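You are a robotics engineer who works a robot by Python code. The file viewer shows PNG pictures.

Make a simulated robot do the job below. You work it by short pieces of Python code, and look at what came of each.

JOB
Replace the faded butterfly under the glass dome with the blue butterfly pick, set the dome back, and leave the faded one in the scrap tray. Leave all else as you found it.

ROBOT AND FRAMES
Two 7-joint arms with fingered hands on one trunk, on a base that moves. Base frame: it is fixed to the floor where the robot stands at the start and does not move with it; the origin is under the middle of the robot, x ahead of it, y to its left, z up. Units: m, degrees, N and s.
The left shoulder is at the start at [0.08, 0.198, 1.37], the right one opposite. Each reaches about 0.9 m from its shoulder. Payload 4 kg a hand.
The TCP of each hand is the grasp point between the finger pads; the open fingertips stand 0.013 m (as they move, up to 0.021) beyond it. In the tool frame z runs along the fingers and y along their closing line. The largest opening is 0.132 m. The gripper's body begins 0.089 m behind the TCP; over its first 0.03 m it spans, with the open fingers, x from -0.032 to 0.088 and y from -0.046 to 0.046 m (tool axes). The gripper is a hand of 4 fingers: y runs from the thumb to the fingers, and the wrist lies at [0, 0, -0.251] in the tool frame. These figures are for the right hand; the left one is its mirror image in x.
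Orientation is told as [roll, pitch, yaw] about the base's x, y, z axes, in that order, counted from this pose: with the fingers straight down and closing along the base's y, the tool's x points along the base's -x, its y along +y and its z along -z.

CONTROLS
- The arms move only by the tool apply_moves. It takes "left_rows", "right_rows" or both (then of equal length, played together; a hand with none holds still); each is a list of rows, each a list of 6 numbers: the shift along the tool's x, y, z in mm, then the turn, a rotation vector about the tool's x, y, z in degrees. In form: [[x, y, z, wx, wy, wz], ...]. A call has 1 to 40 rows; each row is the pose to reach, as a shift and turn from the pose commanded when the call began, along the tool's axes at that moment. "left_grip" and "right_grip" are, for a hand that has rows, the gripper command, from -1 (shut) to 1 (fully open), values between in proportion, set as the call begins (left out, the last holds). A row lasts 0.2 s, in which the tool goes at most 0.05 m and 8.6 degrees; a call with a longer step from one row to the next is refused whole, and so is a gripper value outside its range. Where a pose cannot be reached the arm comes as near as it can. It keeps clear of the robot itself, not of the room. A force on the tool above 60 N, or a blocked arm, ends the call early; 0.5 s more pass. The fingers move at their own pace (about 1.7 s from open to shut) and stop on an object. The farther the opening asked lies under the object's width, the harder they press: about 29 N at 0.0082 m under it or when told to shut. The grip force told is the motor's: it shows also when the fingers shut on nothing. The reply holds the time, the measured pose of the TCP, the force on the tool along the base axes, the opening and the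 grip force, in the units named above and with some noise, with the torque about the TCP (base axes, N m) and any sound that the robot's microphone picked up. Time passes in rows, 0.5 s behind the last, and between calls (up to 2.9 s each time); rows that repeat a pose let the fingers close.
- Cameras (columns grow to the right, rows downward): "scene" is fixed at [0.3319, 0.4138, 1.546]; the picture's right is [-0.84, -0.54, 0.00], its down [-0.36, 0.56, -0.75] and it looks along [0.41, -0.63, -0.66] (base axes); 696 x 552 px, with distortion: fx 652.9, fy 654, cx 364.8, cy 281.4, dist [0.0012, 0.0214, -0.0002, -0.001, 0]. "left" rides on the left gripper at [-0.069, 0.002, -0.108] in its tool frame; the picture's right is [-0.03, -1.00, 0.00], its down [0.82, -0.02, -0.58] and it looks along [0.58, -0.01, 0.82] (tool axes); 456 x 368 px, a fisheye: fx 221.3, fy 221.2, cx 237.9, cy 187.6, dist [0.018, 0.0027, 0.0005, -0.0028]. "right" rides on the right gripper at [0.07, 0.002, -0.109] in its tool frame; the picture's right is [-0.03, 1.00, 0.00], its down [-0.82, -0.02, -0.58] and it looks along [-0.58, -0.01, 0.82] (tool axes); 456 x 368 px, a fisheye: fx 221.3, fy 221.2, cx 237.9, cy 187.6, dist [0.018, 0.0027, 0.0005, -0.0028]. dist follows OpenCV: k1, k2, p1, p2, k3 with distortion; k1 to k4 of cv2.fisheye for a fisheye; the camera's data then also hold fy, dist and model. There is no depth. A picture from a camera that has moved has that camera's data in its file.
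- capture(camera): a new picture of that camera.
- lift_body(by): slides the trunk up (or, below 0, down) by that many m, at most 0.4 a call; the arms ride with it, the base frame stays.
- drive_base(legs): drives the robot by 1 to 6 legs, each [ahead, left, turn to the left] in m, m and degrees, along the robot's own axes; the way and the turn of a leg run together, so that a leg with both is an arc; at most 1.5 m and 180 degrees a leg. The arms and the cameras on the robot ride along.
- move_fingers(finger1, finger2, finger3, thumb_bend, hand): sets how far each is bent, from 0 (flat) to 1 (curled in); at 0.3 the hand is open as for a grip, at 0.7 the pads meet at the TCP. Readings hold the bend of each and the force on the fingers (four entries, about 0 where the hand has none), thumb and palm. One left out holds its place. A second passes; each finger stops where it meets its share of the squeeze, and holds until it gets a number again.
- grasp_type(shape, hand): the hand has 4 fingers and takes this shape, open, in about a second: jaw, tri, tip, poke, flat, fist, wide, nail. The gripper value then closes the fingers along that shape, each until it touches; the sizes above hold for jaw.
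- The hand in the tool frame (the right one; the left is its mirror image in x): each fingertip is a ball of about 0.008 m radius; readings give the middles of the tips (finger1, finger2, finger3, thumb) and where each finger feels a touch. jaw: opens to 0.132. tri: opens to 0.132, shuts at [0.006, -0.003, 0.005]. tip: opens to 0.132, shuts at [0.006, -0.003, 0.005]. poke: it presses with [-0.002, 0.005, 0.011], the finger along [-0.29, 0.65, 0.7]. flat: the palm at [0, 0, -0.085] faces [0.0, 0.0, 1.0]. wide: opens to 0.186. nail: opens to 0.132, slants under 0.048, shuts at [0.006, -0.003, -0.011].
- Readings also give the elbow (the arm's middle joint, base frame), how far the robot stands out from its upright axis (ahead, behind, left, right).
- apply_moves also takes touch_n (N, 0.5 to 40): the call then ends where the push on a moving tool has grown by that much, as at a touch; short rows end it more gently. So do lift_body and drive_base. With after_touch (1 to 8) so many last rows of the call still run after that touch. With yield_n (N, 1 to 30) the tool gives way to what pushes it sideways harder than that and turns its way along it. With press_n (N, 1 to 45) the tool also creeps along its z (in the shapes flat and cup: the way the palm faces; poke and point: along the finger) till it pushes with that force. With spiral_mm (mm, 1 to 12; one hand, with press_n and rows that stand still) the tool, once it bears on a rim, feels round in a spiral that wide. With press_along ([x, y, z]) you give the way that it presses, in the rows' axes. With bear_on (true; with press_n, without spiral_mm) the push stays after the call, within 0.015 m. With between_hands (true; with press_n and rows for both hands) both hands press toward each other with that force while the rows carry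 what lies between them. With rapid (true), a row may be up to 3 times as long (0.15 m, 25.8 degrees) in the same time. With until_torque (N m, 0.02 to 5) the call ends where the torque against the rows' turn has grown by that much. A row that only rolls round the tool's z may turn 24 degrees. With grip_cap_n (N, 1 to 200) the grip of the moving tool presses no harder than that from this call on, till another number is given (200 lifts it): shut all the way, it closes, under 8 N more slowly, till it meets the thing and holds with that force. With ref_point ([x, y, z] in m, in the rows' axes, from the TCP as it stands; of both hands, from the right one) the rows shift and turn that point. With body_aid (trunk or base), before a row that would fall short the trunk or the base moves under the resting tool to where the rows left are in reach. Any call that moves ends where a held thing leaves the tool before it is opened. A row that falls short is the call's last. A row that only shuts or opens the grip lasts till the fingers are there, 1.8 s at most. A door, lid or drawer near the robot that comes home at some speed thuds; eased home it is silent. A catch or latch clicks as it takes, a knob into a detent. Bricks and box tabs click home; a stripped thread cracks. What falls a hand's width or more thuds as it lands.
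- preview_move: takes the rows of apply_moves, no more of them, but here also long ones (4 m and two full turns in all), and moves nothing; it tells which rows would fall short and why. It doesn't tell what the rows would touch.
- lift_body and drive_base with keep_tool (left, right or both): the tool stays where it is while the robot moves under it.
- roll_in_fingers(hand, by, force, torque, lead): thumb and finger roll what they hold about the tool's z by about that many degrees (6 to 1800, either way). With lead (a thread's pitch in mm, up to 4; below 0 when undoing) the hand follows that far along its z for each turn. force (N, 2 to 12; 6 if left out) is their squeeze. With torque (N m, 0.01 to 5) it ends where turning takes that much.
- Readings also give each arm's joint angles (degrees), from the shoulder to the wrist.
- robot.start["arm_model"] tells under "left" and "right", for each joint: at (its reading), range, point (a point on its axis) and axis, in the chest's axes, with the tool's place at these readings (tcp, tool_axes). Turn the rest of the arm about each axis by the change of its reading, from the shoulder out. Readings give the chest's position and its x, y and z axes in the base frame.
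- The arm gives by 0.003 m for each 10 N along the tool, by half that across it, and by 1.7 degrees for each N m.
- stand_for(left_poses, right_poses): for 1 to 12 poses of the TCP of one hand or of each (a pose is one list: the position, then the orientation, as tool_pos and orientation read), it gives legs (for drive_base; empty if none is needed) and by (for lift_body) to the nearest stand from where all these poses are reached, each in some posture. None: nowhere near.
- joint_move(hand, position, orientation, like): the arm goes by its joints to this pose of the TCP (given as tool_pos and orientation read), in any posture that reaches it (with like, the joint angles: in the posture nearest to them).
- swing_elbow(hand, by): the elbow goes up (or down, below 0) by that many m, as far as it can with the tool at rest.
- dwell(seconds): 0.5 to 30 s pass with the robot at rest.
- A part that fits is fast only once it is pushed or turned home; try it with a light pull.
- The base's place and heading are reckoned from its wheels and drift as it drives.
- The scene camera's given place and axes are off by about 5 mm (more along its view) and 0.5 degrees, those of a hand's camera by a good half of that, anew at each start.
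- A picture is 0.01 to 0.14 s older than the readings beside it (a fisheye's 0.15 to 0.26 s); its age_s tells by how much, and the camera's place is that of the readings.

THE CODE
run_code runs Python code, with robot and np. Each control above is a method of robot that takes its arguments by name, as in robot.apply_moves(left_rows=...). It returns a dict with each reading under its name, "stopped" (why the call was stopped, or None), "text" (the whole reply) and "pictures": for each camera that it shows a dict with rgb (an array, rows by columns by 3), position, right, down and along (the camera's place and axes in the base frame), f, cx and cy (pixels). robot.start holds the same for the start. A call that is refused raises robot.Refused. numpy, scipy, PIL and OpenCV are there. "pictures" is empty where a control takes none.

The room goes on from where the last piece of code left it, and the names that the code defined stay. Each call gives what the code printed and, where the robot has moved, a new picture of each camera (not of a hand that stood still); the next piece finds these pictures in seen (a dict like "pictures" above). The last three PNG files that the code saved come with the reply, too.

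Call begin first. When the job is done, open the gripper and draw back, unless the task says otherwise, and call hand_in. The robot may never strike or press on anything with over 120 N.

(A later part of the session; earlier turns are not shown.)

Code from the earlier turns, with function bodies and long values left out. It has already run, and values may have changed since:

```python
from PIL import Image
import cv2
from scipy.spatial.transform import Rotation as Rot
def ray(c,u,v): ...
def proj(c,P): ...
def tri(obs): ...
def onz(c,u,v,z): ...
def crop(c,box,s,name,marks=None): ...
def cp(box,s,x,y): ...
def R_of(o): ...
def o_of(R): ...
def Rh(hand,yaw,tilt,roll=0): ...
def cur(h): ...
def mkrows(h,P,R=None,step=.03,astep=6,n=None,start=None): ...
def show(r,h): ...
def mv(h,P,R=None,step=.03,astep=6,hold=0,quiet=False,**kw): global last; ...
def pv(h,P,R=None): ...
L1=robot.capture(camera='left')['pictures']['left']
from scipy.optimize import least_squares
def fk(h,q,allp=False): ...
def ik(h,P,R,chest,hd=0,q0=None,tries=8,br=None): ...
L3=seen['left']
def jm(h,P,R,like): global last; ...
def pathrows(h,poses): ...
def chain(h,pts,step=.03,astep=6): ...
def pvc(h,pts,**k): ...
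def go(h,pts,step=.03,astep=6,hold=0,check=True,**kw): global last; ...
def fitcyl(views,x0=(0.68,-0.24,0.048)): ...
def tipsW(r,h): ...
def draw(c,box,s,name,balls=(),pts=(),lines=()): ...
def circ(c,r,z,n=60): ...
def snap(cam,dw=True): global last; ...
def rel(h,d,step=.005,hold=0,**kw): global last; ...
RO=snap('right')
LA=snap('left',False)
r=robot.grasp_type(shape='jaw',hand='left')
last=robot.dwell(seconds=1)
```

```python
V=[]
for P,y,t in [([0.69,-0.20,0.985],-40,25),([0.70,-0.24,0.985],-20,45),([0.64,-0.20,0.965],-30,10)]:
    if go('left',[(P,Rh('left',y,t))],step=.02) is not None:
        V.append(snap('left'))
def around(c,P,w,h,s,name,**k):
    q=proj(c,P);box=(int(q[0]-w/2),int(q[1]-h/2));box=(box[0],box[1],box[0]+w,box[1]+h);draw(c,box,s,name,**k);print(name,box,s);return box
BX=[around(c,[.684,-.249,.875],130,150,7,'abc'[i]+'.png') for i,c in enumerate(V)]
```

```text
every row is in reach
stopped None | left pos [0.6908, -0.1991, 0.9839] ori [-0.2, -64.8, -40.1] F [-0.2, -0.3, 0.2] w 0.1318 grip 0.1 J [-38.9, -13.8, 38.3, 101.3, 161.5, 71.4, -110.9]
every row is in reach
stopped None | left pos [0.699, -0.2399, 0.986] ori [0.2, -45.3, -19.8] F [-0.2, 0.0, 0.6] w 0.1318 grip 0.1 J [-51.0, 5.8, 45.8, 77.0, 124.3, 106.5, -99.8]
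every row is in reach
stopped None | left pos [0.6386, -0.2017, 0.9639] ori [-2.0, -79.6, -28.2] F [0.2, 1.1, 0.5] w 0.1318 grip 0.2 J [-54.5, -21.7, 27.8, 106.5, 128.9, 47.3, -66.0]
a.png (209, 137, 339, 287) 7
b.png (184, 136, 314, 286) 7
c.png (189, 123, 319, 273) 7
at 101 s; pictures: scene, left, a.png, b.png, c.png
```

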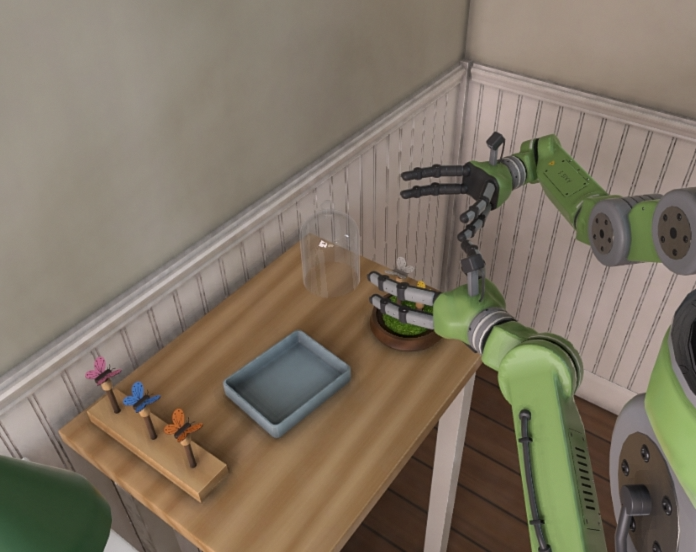

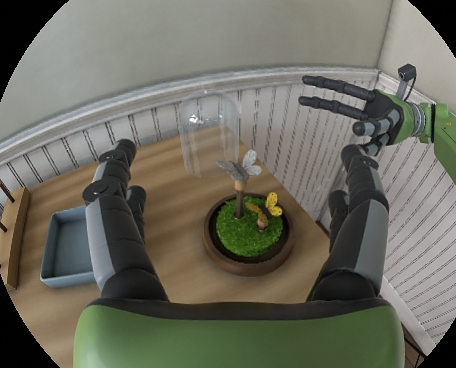

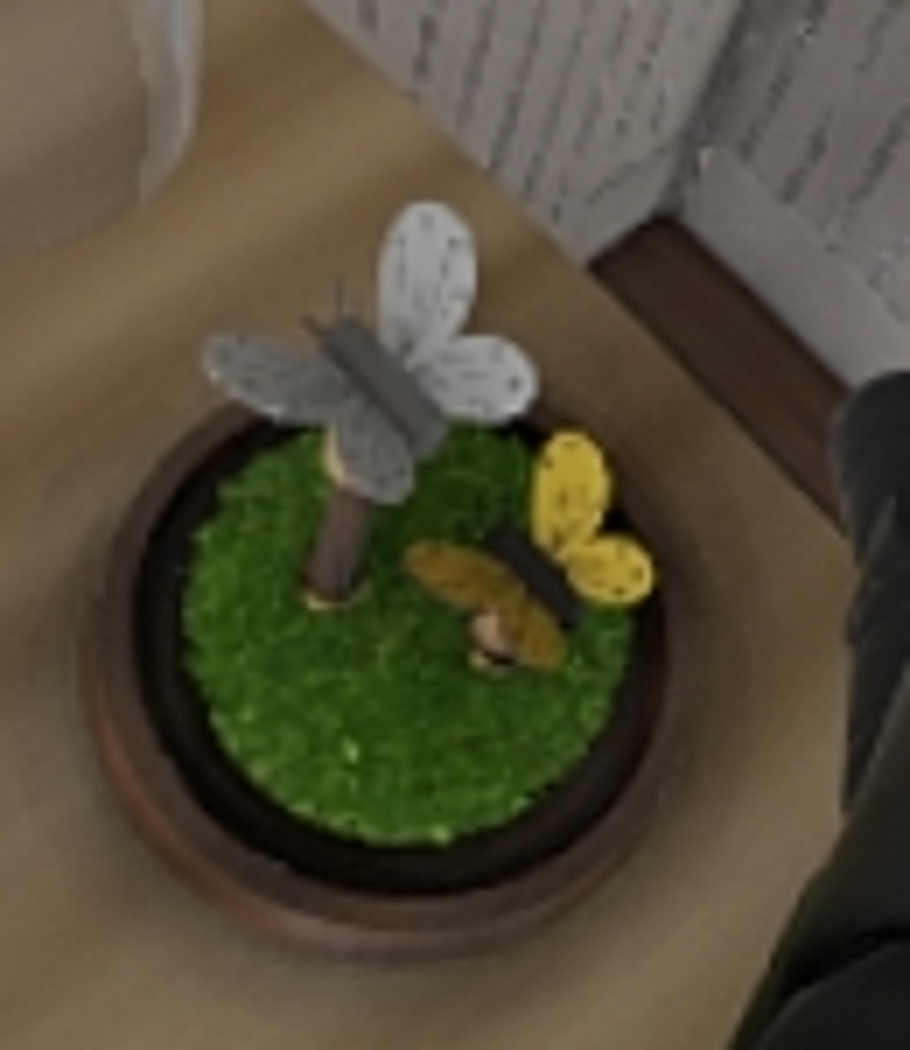

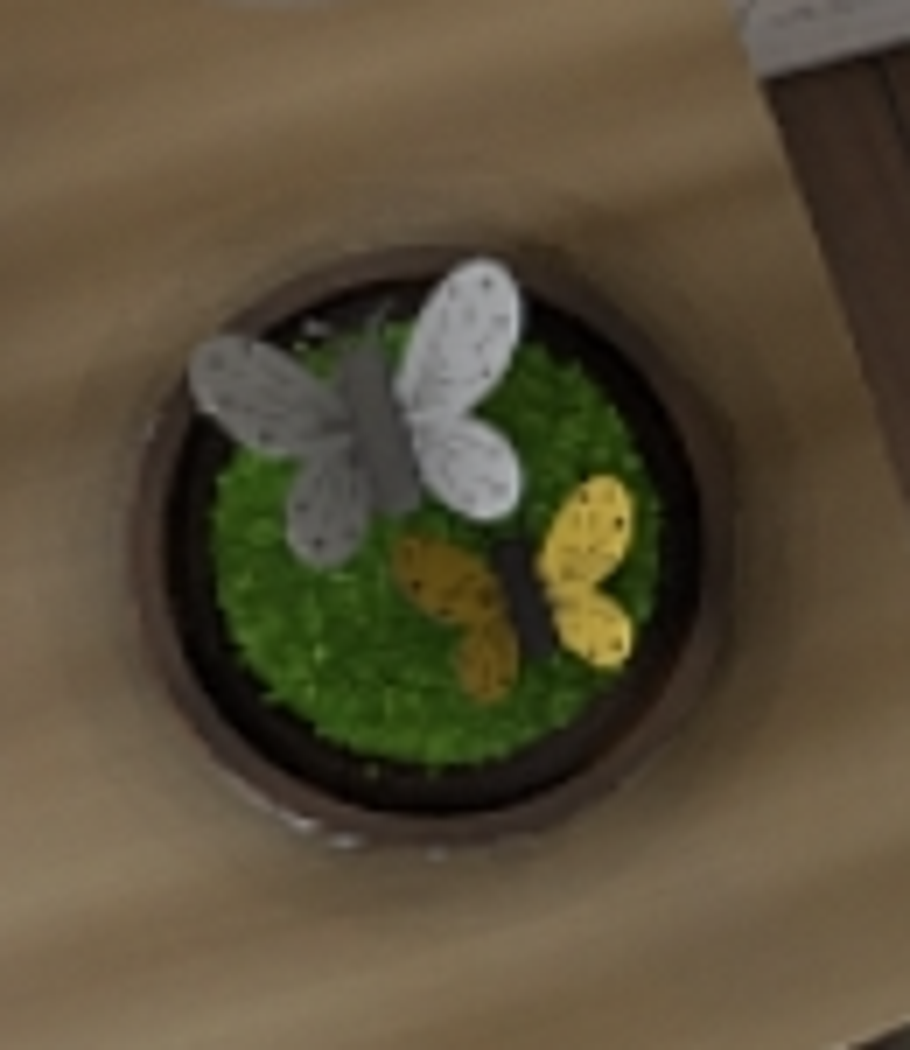

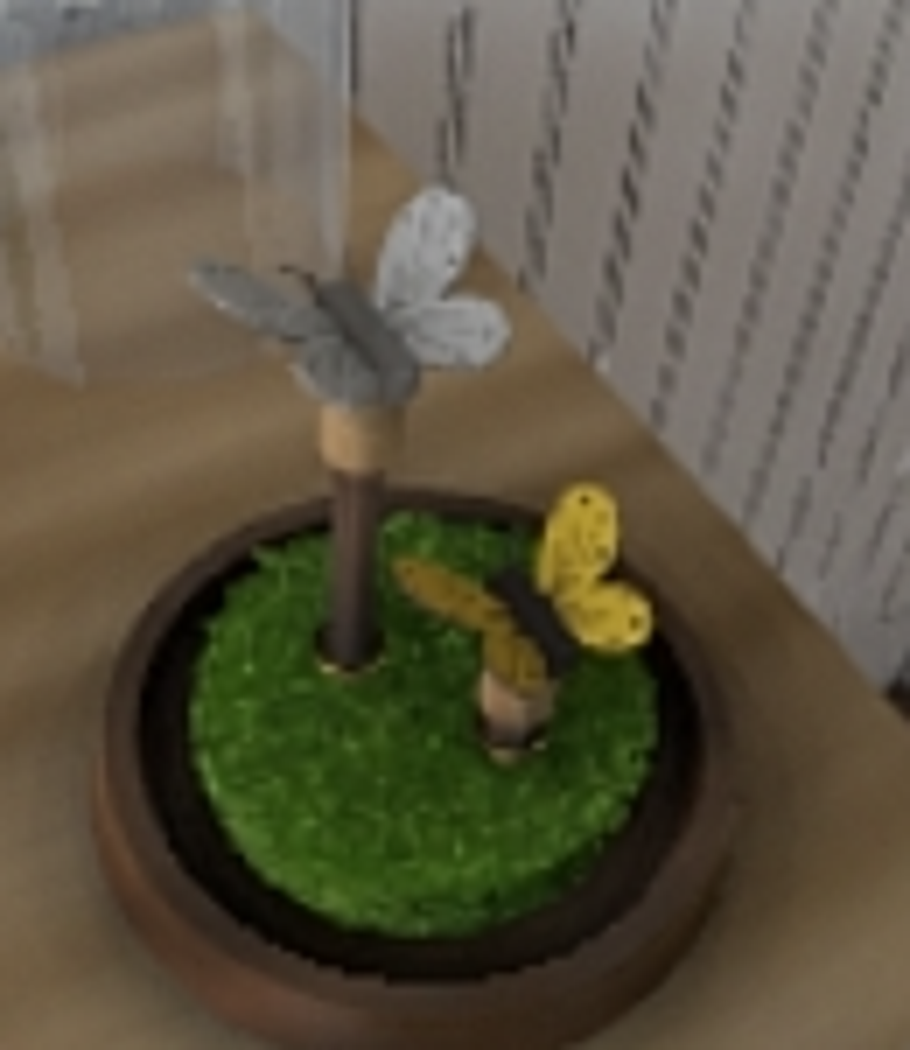

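```python
PT=dict(fRF=[(430,202),(487,257),(440,185)],fLF=[(203,355),(193,355),(190,268)],fRH=[(537,385),(503,518),(508,335)],
 yRF=[(570,432),(608,476),(585,482)],yLF=[(406,555),(398,545),(393,563)],yLH=[(548,668),(487,702),(530,692)],yRH=[(652,580),(620,665),(650,628)],
 hole=[(335,588),None,(352,650)],yhole=[(495,655),None,(515,738)],fhead=[(332,330),(360,358),(330,290)],ftail=[(430,440),(400,505),(400,380)],yhead=[(497,535),(510,543),(500,578)],ytail=[(572,618),(540,655),(565,665)])
for k,v in PT.items():
    print(k,tri([(V[i],*cp(BX[i],7,*q)) for i,q in enumerate(v) if q]))
print('bead',tri([(V[2],*cp(BX[2],7,362,428)),(RO,*cp((20,0),4,636,622))]))
print('holeR',tri([(V[2],*cp(BX[2],7,352,650)),(V[0],*cp(BX[0],7,335,588)),(RO,*cp((20,0),4,661,765))]))
```

```text
fRF (array([ 0.7146, -0.2611,  0.917 ]), [0.0013, 0.0007, 0.0007])
fLF (array([ 0.7153, -0.2207,  0.9158]), [0.0014, 0.0004, 0.001])
fRH (array([ 0.683 , -0.252 ,  0.9161]), [0.002, 0.0009, 0.0012])
yRF (array([ 0.6851, -0.2742,  0.8737]), [0.0013, 0.0003, 0.001])
yLF (array([ 0.6864, -0.2394,  0.8719]), [0.0013, 0.0008, 0.0012])
yLH (array([ 0.6585, -0.2454,  0.8682]), [0.0013, 0.0007, 0.0007])
yRH (array([ 0.6573, -0.2666,  0.872 ]), [0.0017, 0.0008, 0.0012])
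hole (array([ 0.6986, -0.2402,  0.8347]), [0.0006, 0.0006])
yhole (array([ 0.6709, -0.2558,  0.8313]), [0.0001, 0.0001])
fhead (array([ 0.7102, -0.2409,  0.9076]), [0.0013, 0.001, 0.0012])
ftail (array([ 0.6894, -0.24  ,  0.9071]), [0.0011, 0.0005, 0.001])
yhead (array([ 0.6812, -0.2568,  0.8637]), [0.0011, 0.0008, 0.0013])
ytail (array([ 0.6625, -0.256 ,  0.8634]), [0.0015, 0.0007, 0.0011])
bead (array([ 0.6996, -0.2392,  0.8893]), [0.0008, 0.0008])
holeR (array([ 0.6988, -0.24  ,  0.8351]), [0.0007, 0.0008, 0.0007])
at 101 s; pictures: none, as the robot has not moved
```

```python
def totool(c,u,v,x):
    o,d=ray(c,u,v);o=c['tR'].T@(o-c['tp']);d=c['tR'].T@d
    return o+d*(x-o[0])/d[0]
for n,q in dict(tip=(206,151),dist=(175,148),mid=(130,181),midout=(113,187),base=(127,290)).items(): print(n,totool(V[0],*q,-0.018),totool(V[0],*q,-0.027))
for ch in ([0.245,-0.06,1.25],[0.245,-0.06,1.15]):
  ch=np.array(ch);print(ch)
  for nm,h,P,y,tl in [('fad','left',[.699,-.24,.909],-35,10),('fad','left',[.699,-.24,.909],-20,10),('blue','left',[.856,.13,.91],80,10),('blue','left',[.856,.13,.91],88,10)]:
    print(nm,h,y,ik(h,P,Rh(h,y,tl),ch,tries=3,br=1))
print(onz(L3,226,300,0.0),onz(L3,207,303,0.0),onz(L1,222,285,0),onz(L1,196,284,0))
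```

```text
tip [-0.018   0.0173  0.0008] [-0.027   0.0145 -0.0178]
dist [-0.018   0.0359  0.0047] [-0.027   0.0299 -0.0145]
mid [-0.018   0.0492 -0.0299] [-0.027   0.041  -0.0433]
midout [-0.018   0.056  -0.0349] [-0.027   0.0466 -0.0474]
base [-0.018   0.0297 -0.0825] [-0.027   0.0248 -0.0869]
[ 0.245 -0.06   1.25 ]
fad left -35 [array([-54., -21.,  25.,  98., -34., -33., 140.])]
fad left -20 [array([-64., -21.,  37.,  83.,  97.,  56., -37.]), array([-64.,  -7.,   9., 101., -49., -58., 168.])]
blue left 80 [array([-27.,  39.,   7.,  36.,  53., 133., -38.])]
blue left 88 []
[ 0.245 -0.06   1.15 ]
fad left -35 [array([-54., -19.,  28., 110., -14., -51., 127.])]
fad left -20 [array([-64., -20.,  41.,  95., 107.,  66., -60.]), array([-64., -20.,  41.,  96., -37., -66., 156.])]
blue left 80 [array([-27.,  30.,  26.,  43.,  44., 139., -60.])]
blue left 88 [array([-26.,  43.,  14.,  37.,  36., 152., -63.])]
[0.6707 0.174  0.    ] [0.6497 0.2763 0.    ] [0.6054 0.1566 0.    ] [0.6034 0.2909 0.    ]
at 101 s; pictures: none, as the robot has not moved
```

```python
go('left',[([0.63,-0.15,1.01],Rh('left',-20,15))],step=.02)
r=robot.drive_base(legs=[[0.066,-0.018,0]]);last=r;show(r,'left');show(r,'right');print(r['robot x, y, heading'],r['chest position'],r['stands out'],r['left_elbow'],r['right_elbow'])
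for y,t,P in [(60,0,[0.74,-0.38,0.94]),(60,25,[0.735,-0.38,0.90]),(65,25,[0.73,-0.38,0.90])]:
    pvc('right',[(P,Rh('right',y,t))])
```

```text
every row is in reach
stopped None | left pos [0.6299, -0.1487, 1.0098] ori [-0.1, -75.5, -20.2] F [-0.2, -0.3, 0.3] w 0.1318 grip 0.1 J [-57.1, -26.5, 36.1, 114.0, 118.3, 69.9, -73.8]
stopped None | left pos [0.6957, -0.1677, 1.0102] ori [0.2, -75.3, -20.3] F [-0.3, -0.6, -0.4] w 0.1318 grip 0.0 J [-57.3, -26.4, 36.2, 113.9, 118.0, 70.3, -73.9]
stopped None | right pos [0.7886, -0.4079, 0.9393] ori [-89.1, 89.9, 158.9] F [0.5, -0.4, 0.1] w 0.1314 grip 0.0 J [46.1, 34.1, 6.9, 44.6, 151.1, -151.6, 58.1]
[0.2454, -0.0568, 0.1] [0.246, -0.0616, 1.2441] [0.628, 0.275, 0.342, 0.635] [0.3151, 0.1457, 0.9327] [0.4845, -0.4196, 1.0029]
every row is in reach
every row is in reach
every row is in reach
at 104 s; pictures: scene, right, left
```

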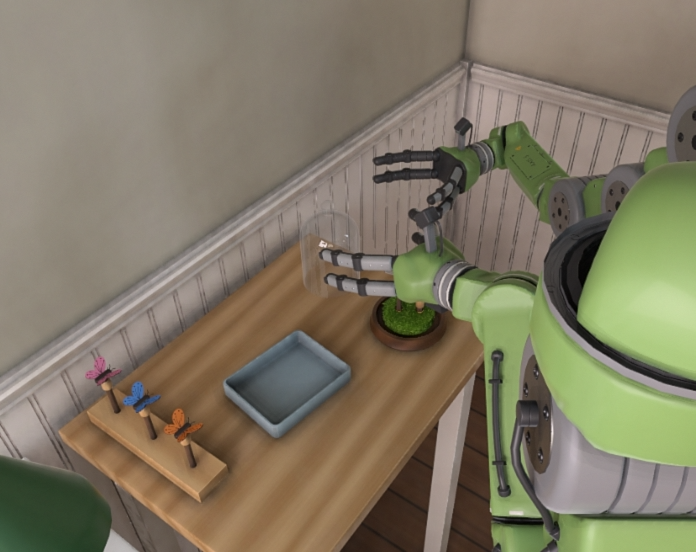

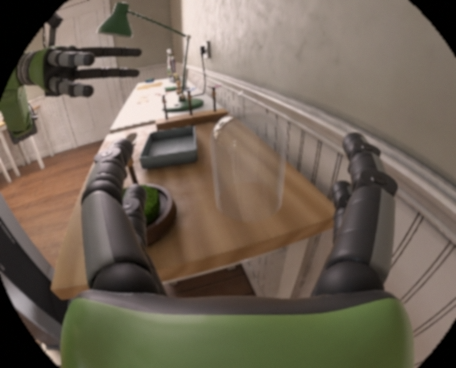

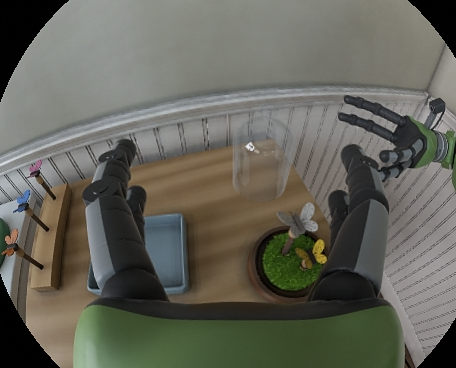

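```python
go('right',[([0.725,-0.395,0.90],Rh('right',65,22))],step=.015)
go('left',[([0.70,-0.08,1.0],Rh('left',-10,20))],step=.02)
CAL=[snap('left')]
for g in (0,-0.4,-0.7):
    last=robot.apply_moves(left_rows=[[0]*6]*6,left_grip=g);CAL.append(snap('left'))
draw(CAL[3],(160,115,320,235),7,'a.png',balls=[(CAL[3]['tp']+CAL[3]['tR']@t,.008) for t in CAL[3]['tips']])
draw(CAL[1],(120,115,360,235),5,'b.png',balls=[(CAL[1]['tp']+CAL[1]['tR']@t,.008) for t in CAL[1]['tips']])
```

```text
every row is in reach
stopped None | right pos [0.7247, -0.3953, 0.8999] ori [-0.5, 68.1, -115.3] F [-0.1, -0.1, 0.4] w 0.1314 grip 0.1 J [49.2, 11.8, 22.1, 69.4, 143.5, -161.1, 75.7]
every row is in reach
stopped None | left pos [0.6984, -0.0812, 1.001] ori [-1.0, -70.2, -9.3] F [-0.1, -0.6, 0.1] w 0.1318 grip 0.1 J [-51.4, -34.0, 38.8, 120.1, 115.2, 79.5, -76.4]
at 117 s; pictures: scene, right, left, a.png, b.png
```

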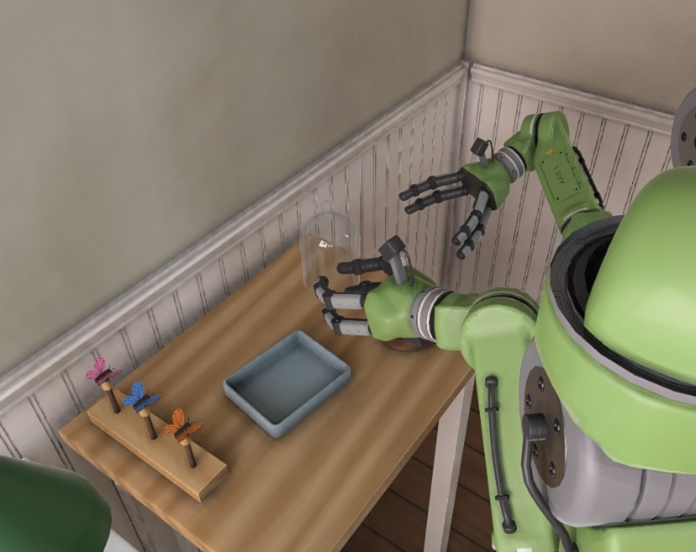

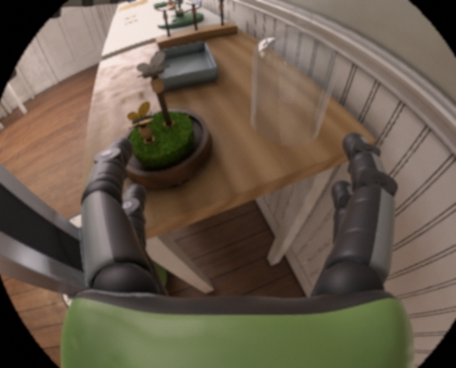

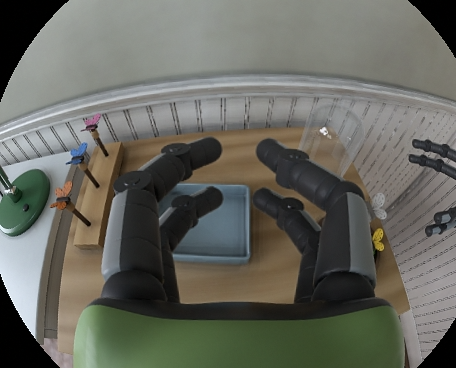

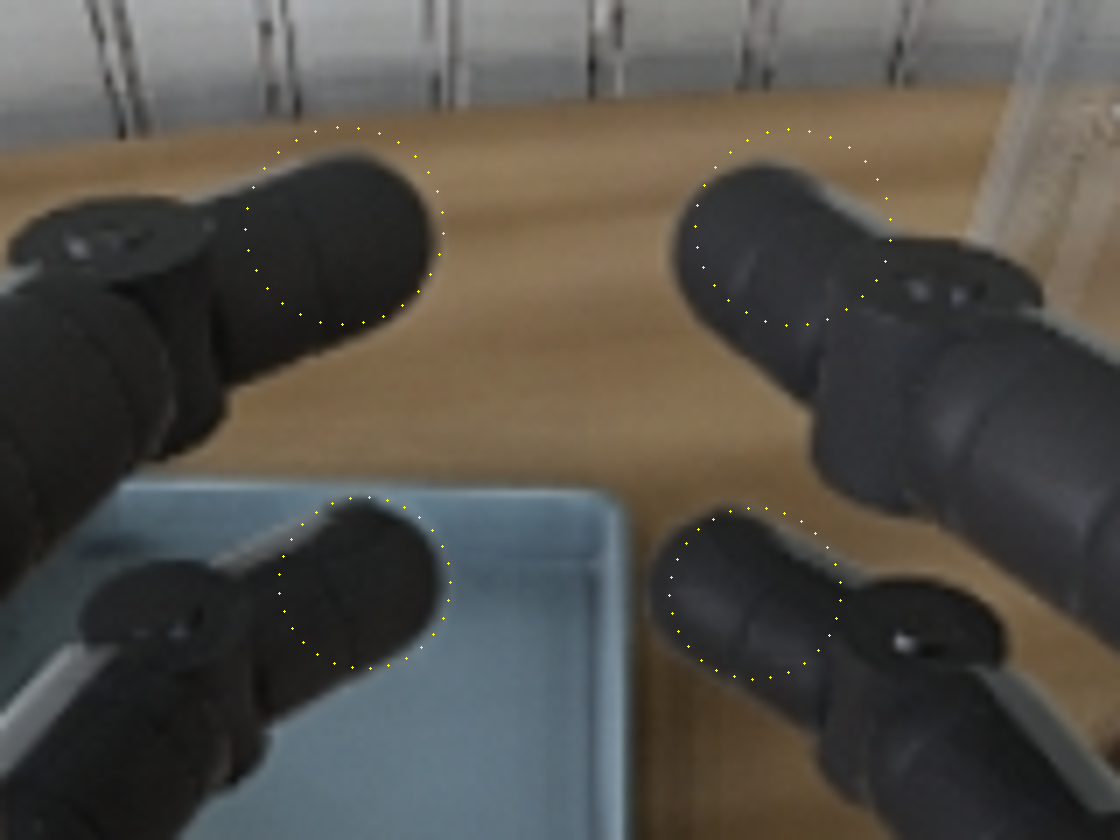

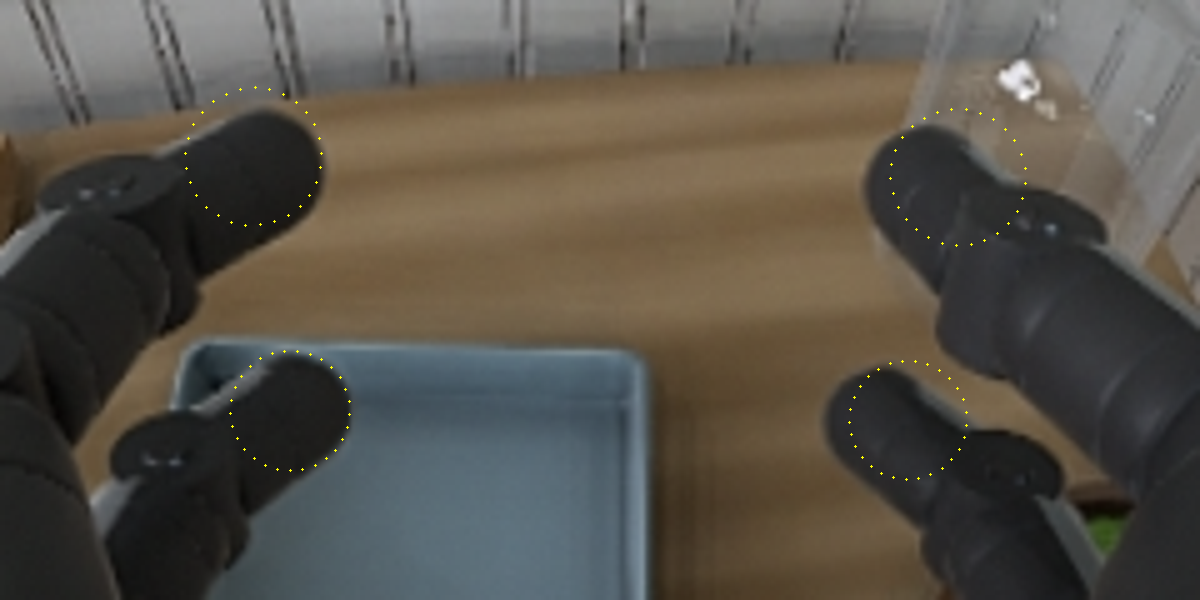

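```python
def corr(c,x):
    d=dict(c);Rt=c['tR'];Q=Rt@Rot.from_rotvec(x[3:6],degrees=True).as_matrix()@Rt.T
    d['position']=c['position']+Rt@(np.array(x[:3])/1000)
    for k in ('right','down','along'): d[k]=Q@c[k]
    return d
E=[(CAL[3],(160,115),7,{0:[(432,240),(410,185),(410,300),(355,155)],3:[(673,250),(700,190),(700,310),(765,165)],1:[(442,580),(420,525),(420,635),(365,500)],2:[(652,590),(675,535),(675,640),(730,510)]}),
(CAL[1],(120,115),5,{0:[(323,165),(305,125),(305,208),(265,110)],3:[(866,190),(885,145),(880,225),(925,127)],1:[(350,410),(335,373),(335,443),(300,357)],2:[(826,420),(842,382),(840,450),(880,368)]}),
(CAL[0],(80,100),4,{0:[(221,195),(208,168),(183,156)],3:[(1046,220),(1058,190),(1088,179)],1:[(264,380),(252,353),(228,343)],2:[(993,395),(1004,370),(1030,360)]})]
def res(x,wf=1):
    out=[]
    for c,b,s,D in E:
        cc=corr(c,x)
        for i,pts in D.items():
            T=c['tp']+c['tR']@c['tips'][i]
            for q in pts:
                o,d=ray(cc,*cp(b,s,*q));out.append((np.linalg.norm(np.cross(T-o,d))*1000-x[6])/0.6)
    for k,v in PT.items():
        ob=[(corr(V[i],x),*cp(BX[i],7,*q)) for i,q in enumerate(v) if q];P,_=tri(ob)
        for c,u,w in ob: out+=list(wf*(proj(c,P)-[u,w])/1.5)
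    return np.r_[out,np.array(x[:3])/2.8,np.array(x[3:6])/0.3,(x[6]-8)/.5]
for wf in (0,1):
    o=least_squares(res,[0,0,0,0,0,0,8.],args=(wf,));print(o.x,np.sqrt(np.mean(o.fun**2)))
XL=o.x
for k,v in PT.items(): print(k,tri([(corr(V[i],XL),*cp(BX[i],7,*q)) for i,q in enumerate(v) if q]))
```

```text
[-4.7999 -0.6476 -6.0686  0.1822  0.0506 -0.2091  7.683 ] 0.4239953945436059
[-4.8779 -0.5689 -5.9732  0.2289  0.1013 -0.1924  7.6842] 0.5422745476020087
fRF (array([ 0.7137, -0.2633,  0.9185]), [0.0016, 0.0011, 0.0007])
fLF (array([ 0.7144, -0.2217,  0.9172]), [0.0013, 0.0004, 0.001])
fRH (array([ 0.6812, -0.2539,  0.9175]), [0.0017, 0.0007, 0.0011])
yRF (array([ 0.6831, -0.277 ,  0.8738]), [0.0015, 0.0005, 0.0011])
yLF (array([ 0.6844, -0.2411,  0.872 ]), [0.0011, 0.0004, 0.0013])
yLH (array([ 0.6557, -0.2472,  0.8683]), [0.0009, 0.0003, 0.0007])
yRH (array([ 0.6545, -0.269 ,  0.8721]), [0.0015, 0.0004, 0.0012])
hole (array([ 0.6956, -0.2409,  0.8361]), [0.0007, 0.0007])
yhole (array([ 0.6672, -0.2568,  0.8329]), [0.0, 0.0])
fhead (array([ 0.7091, -0.2425,  0.9087]), [0.001, 0.0006, 0.0013])
ftail (array([ 0.6877, -0.2415,  0.9083]), [0.001, 0.0001, 0.0011])
yhead (array([ 0.6791, -0.259 ,  0.8635]), [0.001, 0.0005, 0.0014])
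ytail (array([ 0.6598, -0.2582,  0.8632]), [0.0013, 0.0002, 0.0012])
at 117 s; pictures: none, as the robot has not moved
```

```python
last=robot.apply_moves(left_rows=[[0]*6]*2,left_grip=-0.55,grip_cap_n=10)
last=robot.move_fingers(finger1=0.45,thumb_bend=0.45,finger2=0.59,finger3=0.59,hand='left');print(last['left_fingertips'])
GP=np.array([0.018,0,0.004])   # bead place in the left tool
def tcp_for(B,R,back=0):
    f=R[:,2].copy();f[2]=0;f/=np.linalg.norm(f)
    return np.array(B)-R@GP-back*f
FB=np.array([0.697,-0.241,0.891]);Rf=Rh('left',-25,10)
pvc('left',[(tcp_for(FB,Rf,.06)+[0,0,.08],Rf),(tcp_for(FB,Rf,.06),Rf),(tcp_for(FB,Rf),Rf),(tcp_for(FB,Rf)+[0,0,.08],Rf)])
go('left',[(tcp_for(FB,Rf,.06)+[0,0,.08],Rf),(tcp_for(FB,Rf,.06)+[0,0,.01],Rf)],step=.015)
def sL(): return corr(snap('left'),XL)
A1=sL();B1=snap('right',False)
bA=around(A1,[.697,-.241,.875],110,130,8,'a.png',pts=[FB,[.697,-.241,.836]]);bB=around(B1,[.697,-.241,.875],110,130,8,'b.png',pts=[FB,[.697,-.241,.836]])
```

```text
[[-0.018, 0.0411, 0.0074], [0.0191, 0.0255, 0.0046], [0.017, -0.0265, 0.0054], [-0.018, -0.0487, 0.0048]]
every row is in reach
every row is in reach
stopped None | left pos [0.6422, -0.2111, 0.9208] ori [0.9, -80.0, -25.4] F [-0.7, -0.1, -0.1] w 0.083 grip 0.1 J [-69.4, -25.1, 23.9, 105.8, 100.3, 59.3, -44.2]
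a.png (183, 105, 293, 235) 8
b.png (102, 31, 212, 161) 8
at 123 s; pictures: scene, left, a.png, b.png
```

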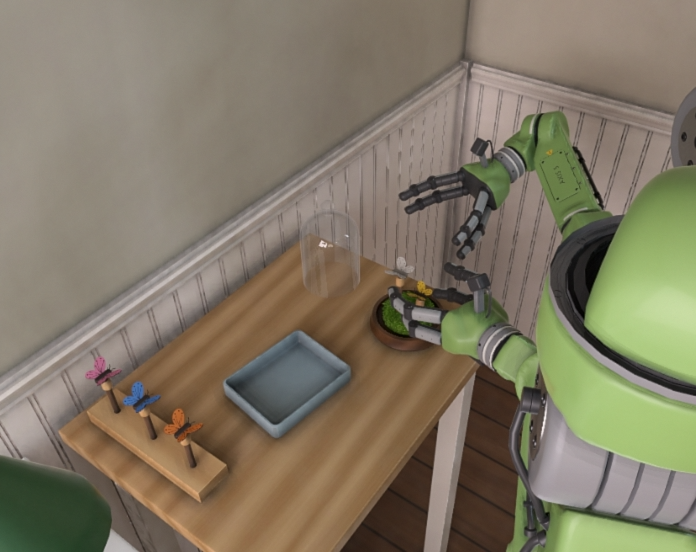

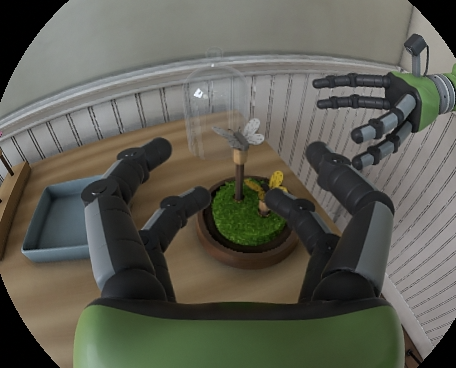

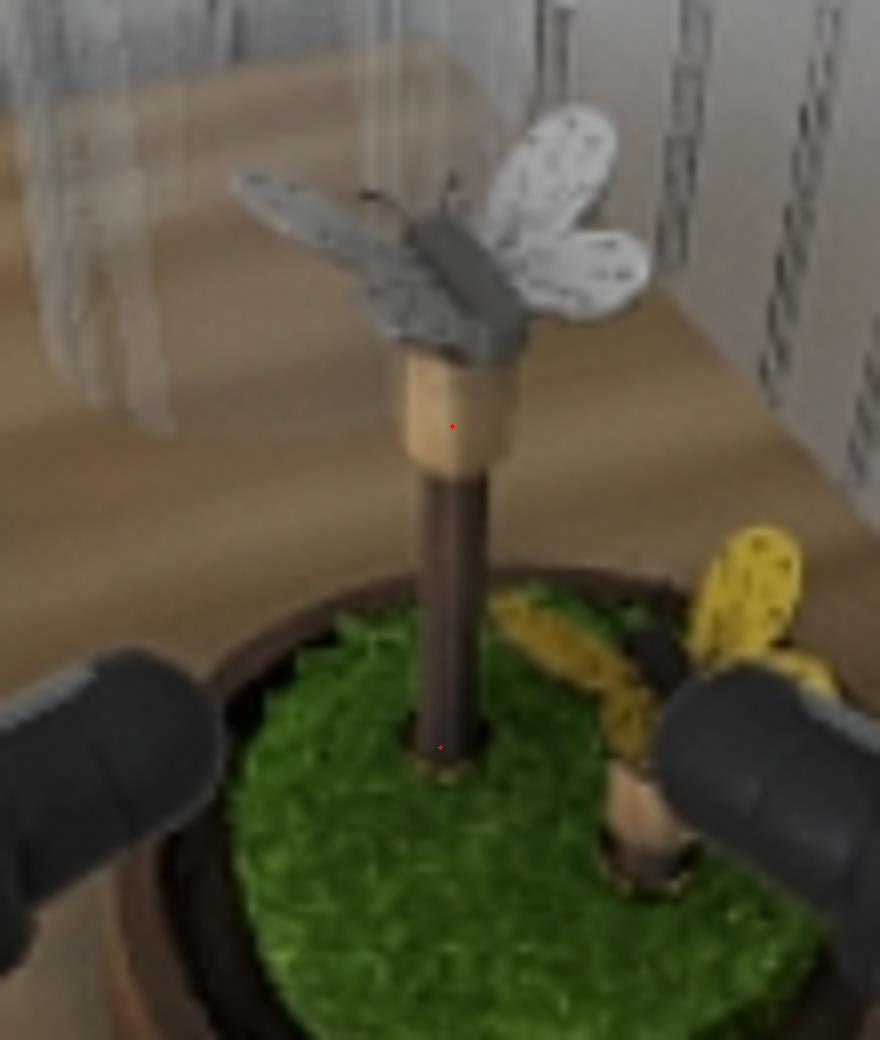

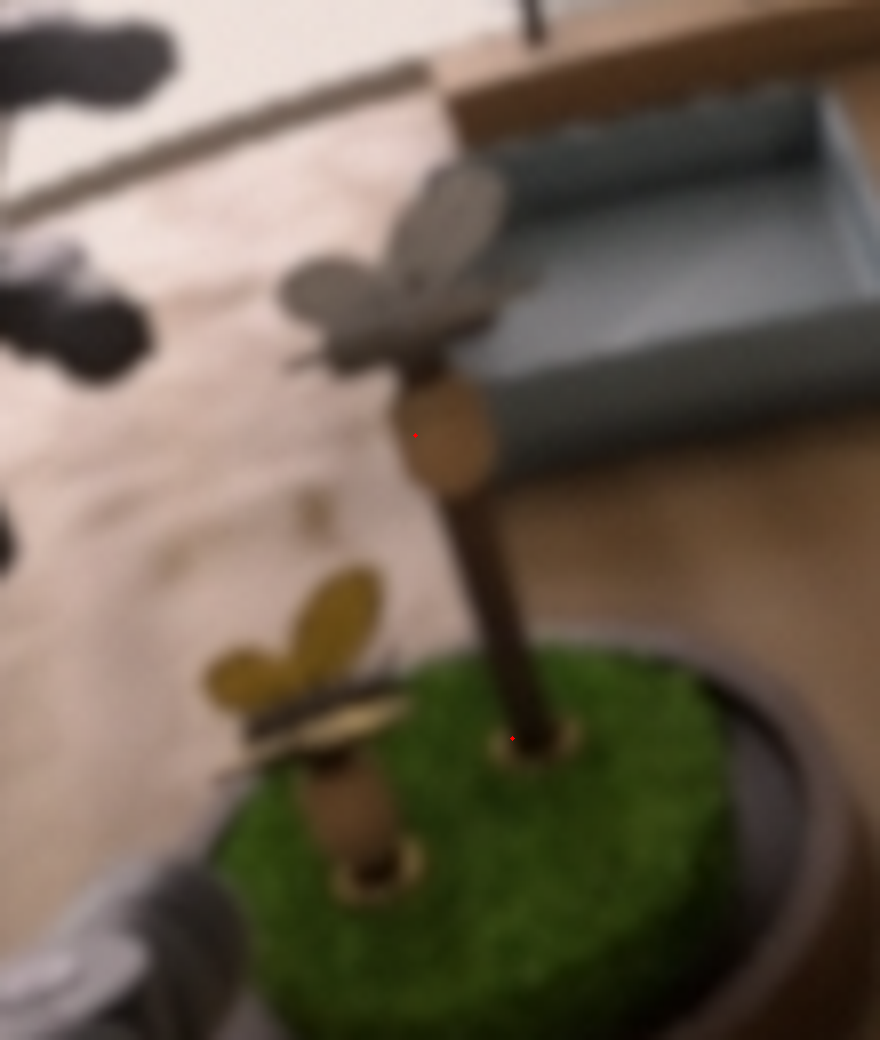

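```python
print('bead',tri([(A1,*cp(bA,8,460,410)),(B1,*cp(bB,8,447,437))]))
print('hole',tri([(A1,*cp(bA,8,447,742)),(B1,*cp(bB,8,535,742))]))
print('yhole',tri([(A1,*cp(bA,8,645,862)),(B1,*cp(bB,8,377,868))]))
draw(B1,(40,10,220,150),6,'b.png',balls=[(P,.0077) for P in tipsW(last,'left')])
print(tipsW(last,'left'))
```

```text
bead (array([ 0.7007, -0.2436,  0.8902]), [0.0003, 0.0003])
hole (array([ 0.6995, -0.2428,  0.8346]), [0.0007, 0.0007])
yhole (array([ 0.6707, -0.2577,  0.8343]), [0.0012, 0.0012])
[array([ 0.6687, -0.169 ,  0.9382]), array([ 0.6534, -0.1882,  0.901 ]), array([ 0.633 , -0.2361,  0.9027]), array([ 0.6287, -0.2586,  0.9373])]
at 123 s; pictures: b.png
```

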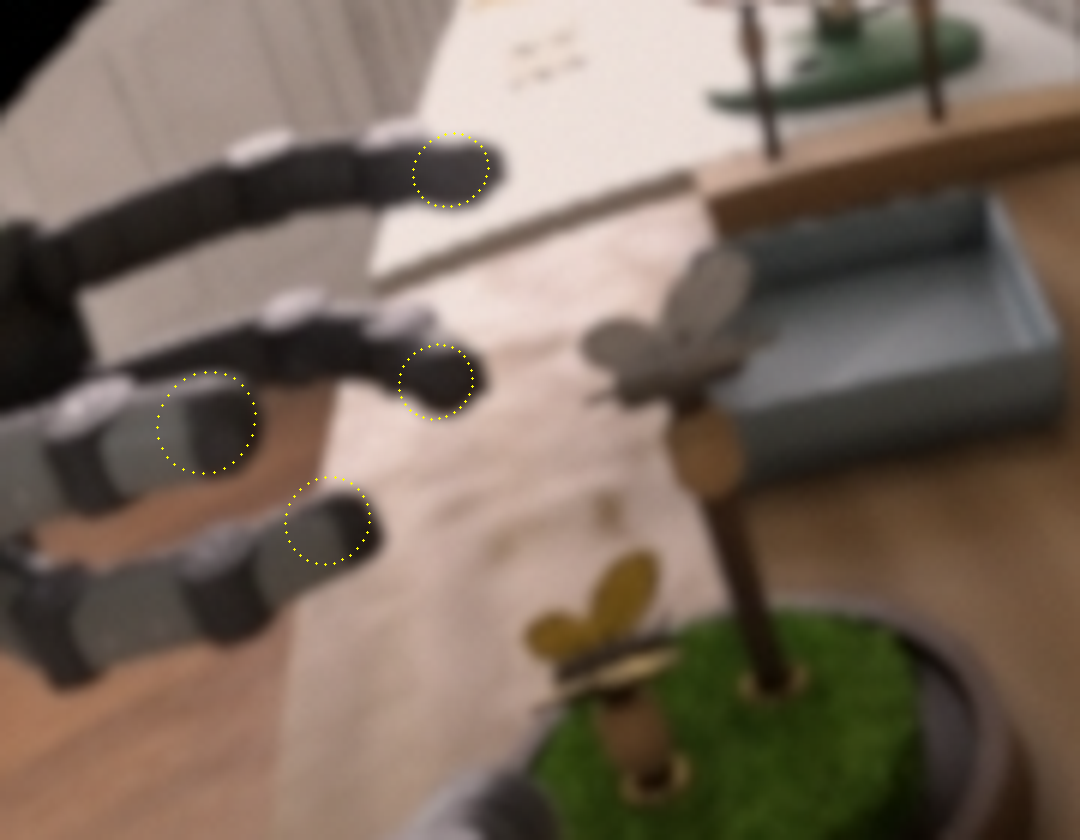

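```python
def sR():
    c=snap('right',False);c['cx']=c['cx']+2.0;return c
def meanpose(h,n=2):
    global last
    Ps=[];Rs=[]
    for i in range(n):
        last=robot.dwell(seconds=0.5);P,R=cur(h);Ps.append(P);Rs.append(R)
    return np.mean(Ps,0),Rot.from_matrix(np.array(Rs)).mean().as_matrix()
def fine(h,P,R,it=2,tol=.0006,**kw):
    global last
    for i in range(it+1):
        p_,R_=meanpose(h);e=np.array(P)-p_;w=Rot.from_matrix(R_.T@R).as_rotvec(degrees=True)
        if i==it or (np.linalg.norm(e)<tol and np.linalg.norm(w)<.4): break
        n=int(max(2,np.ceil(np.linalg.norm(e)/.003),np.ceil(np.linalg.norm(w)/2)))
        last=robot.apply_moves(**{h+'_rows':mkrows(h,P,R,n=n,start=(p_,R_))},**kw)
        if last['stopped']: print(last['stopped']);break
    print('fine err mm',np.round(e*1000,1),'deg',np.round(w,1))
FB=np.array([0.6988,-0.2427,0.8900])
fine('left',tcp_for(FB,Rf,.03)+[0,0,.001],Rf,it=1)
A2=sL();B2=sR()
bA=around(A2,FB-[0,0,.015],130,140,7,'a.png',pts=[FB,[.698,-.2422,.835]]);bB=around(B2,FB-[.01,0,.01],130,130,7,'b.png',pts=[FB,[.698,-.2422,.835]],balls=[(P,.0077) for P in tipsW(last,'left')])
```

```text
fine err mm [1.2 1.5 2. ] deg [ 0.  -0.1 -0.2]
a.png (169, 113, 299, 253) 7
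b.png (86, 31, 216, 161) 7
at 129 s; pictures: scene, left, a.png, b.png
```

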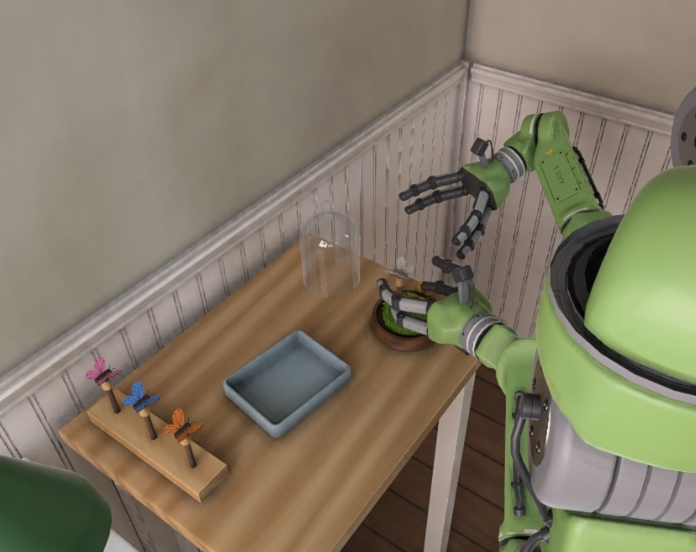

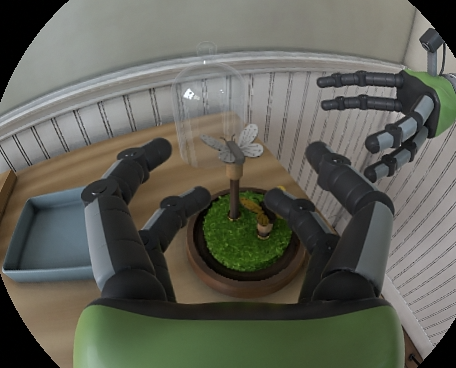

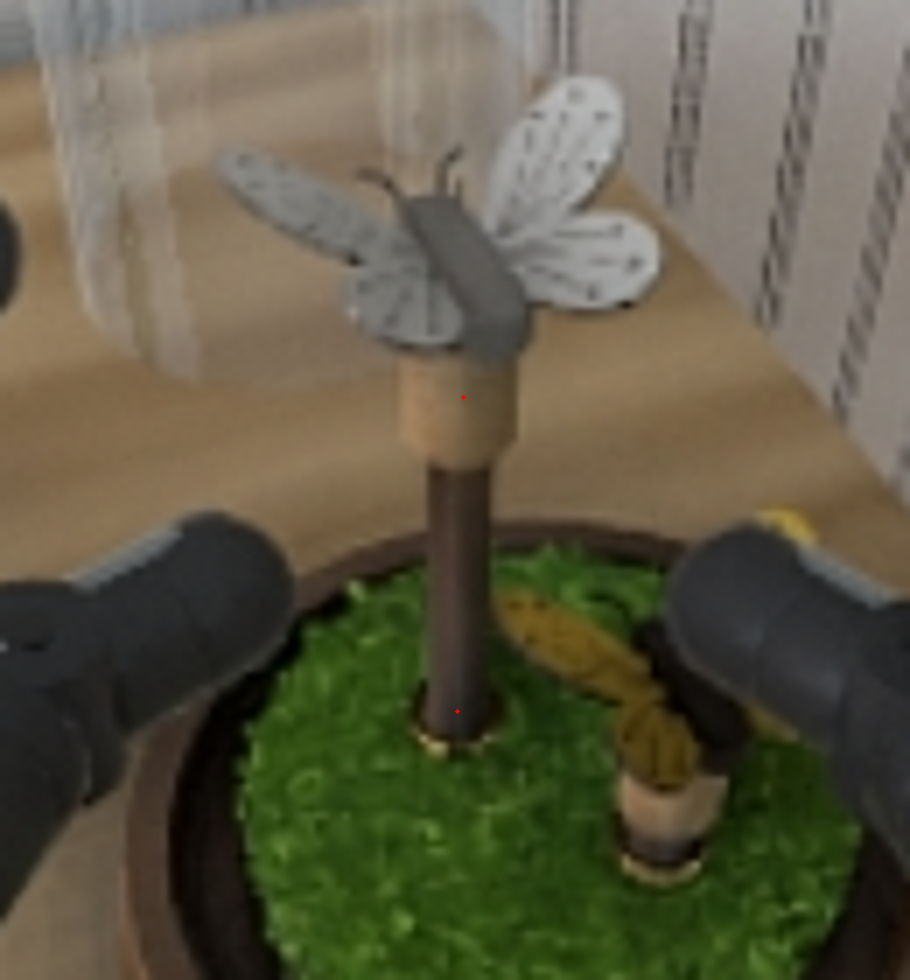

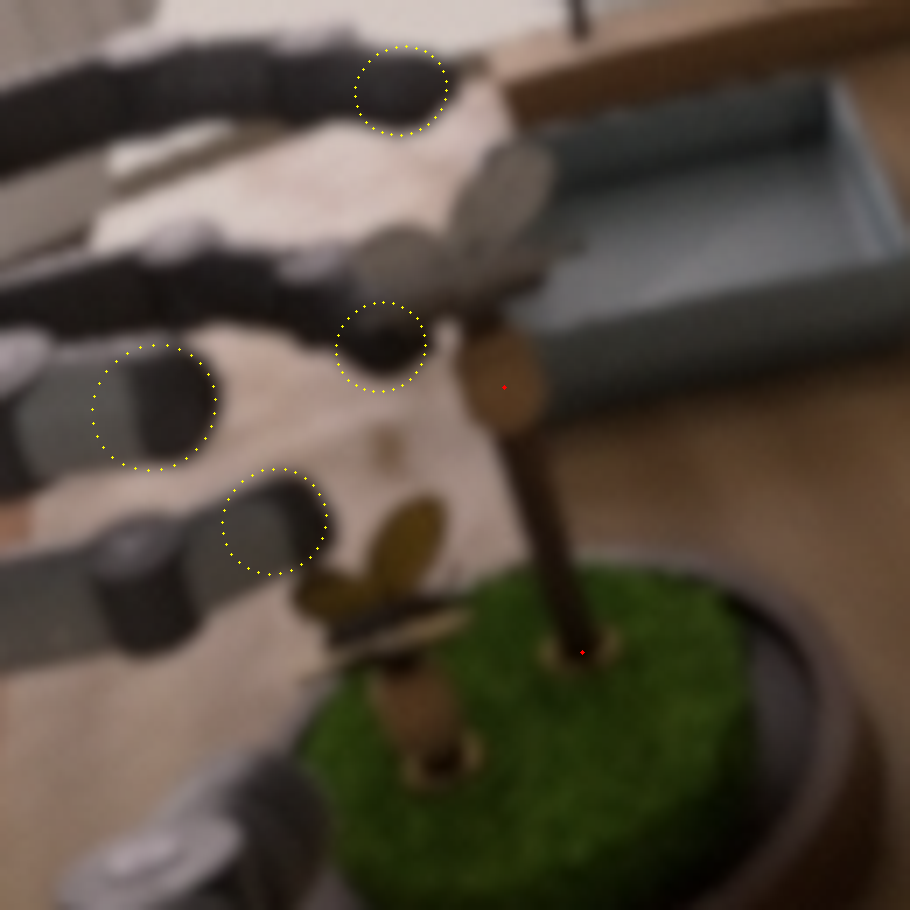

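```python
fine('left',tcp_for(FB,Rf,.012)+[0,0,.001],Rf,it=1)
for i in range(2): fine('left',tcp_for(FB,Rf,0),Rf,it=1)
A2=sL();B2=sR();show(last,'left');print(last['left_finger forces'],last['chest position'])
bA=around(A2,FB-[0,0,.015],130,140,7,'a.png',pts=[FB,[.698,-.2422,.835]]);bB=around(B2,FB-[.0,0,.01],130,130,7,'b.png',pts=[FB,[.698,-.2422,.835]],balls=[(P,.0077) for P in tipsW(last,'left')])
```

```text
fine err mm [-1.5 -0.6 -0.5] deg [-0.1  0.2 -0. ]
fine err mm [ 0.7  1.1 -0.6] deg [-0.1  0.2 -0. ]
fine err mm [-0.8 -0.8  0.1] deg [-0.  -0.5  0. ]
stopped None | left pos [0.6989, -0.2416, 0.9083] ori [-0.1, -79.5, -24.9] F [0.3, -0.1, 1.0] w 0.083 grip 0.1 J [-61.4, -16.4, 23.3, 96.0, 108.1, 49.9, -45.1]
[0.0, 0.0, 0.0, 0.0, 0.0, 0.0] [0.2443, -0.0594, 1.2443]
a.png (169, 140, 299, 280) 7
b.png (94, 28, 224, 158) 7
at 139 s; pictures: scene, left, a.png, b.png
```

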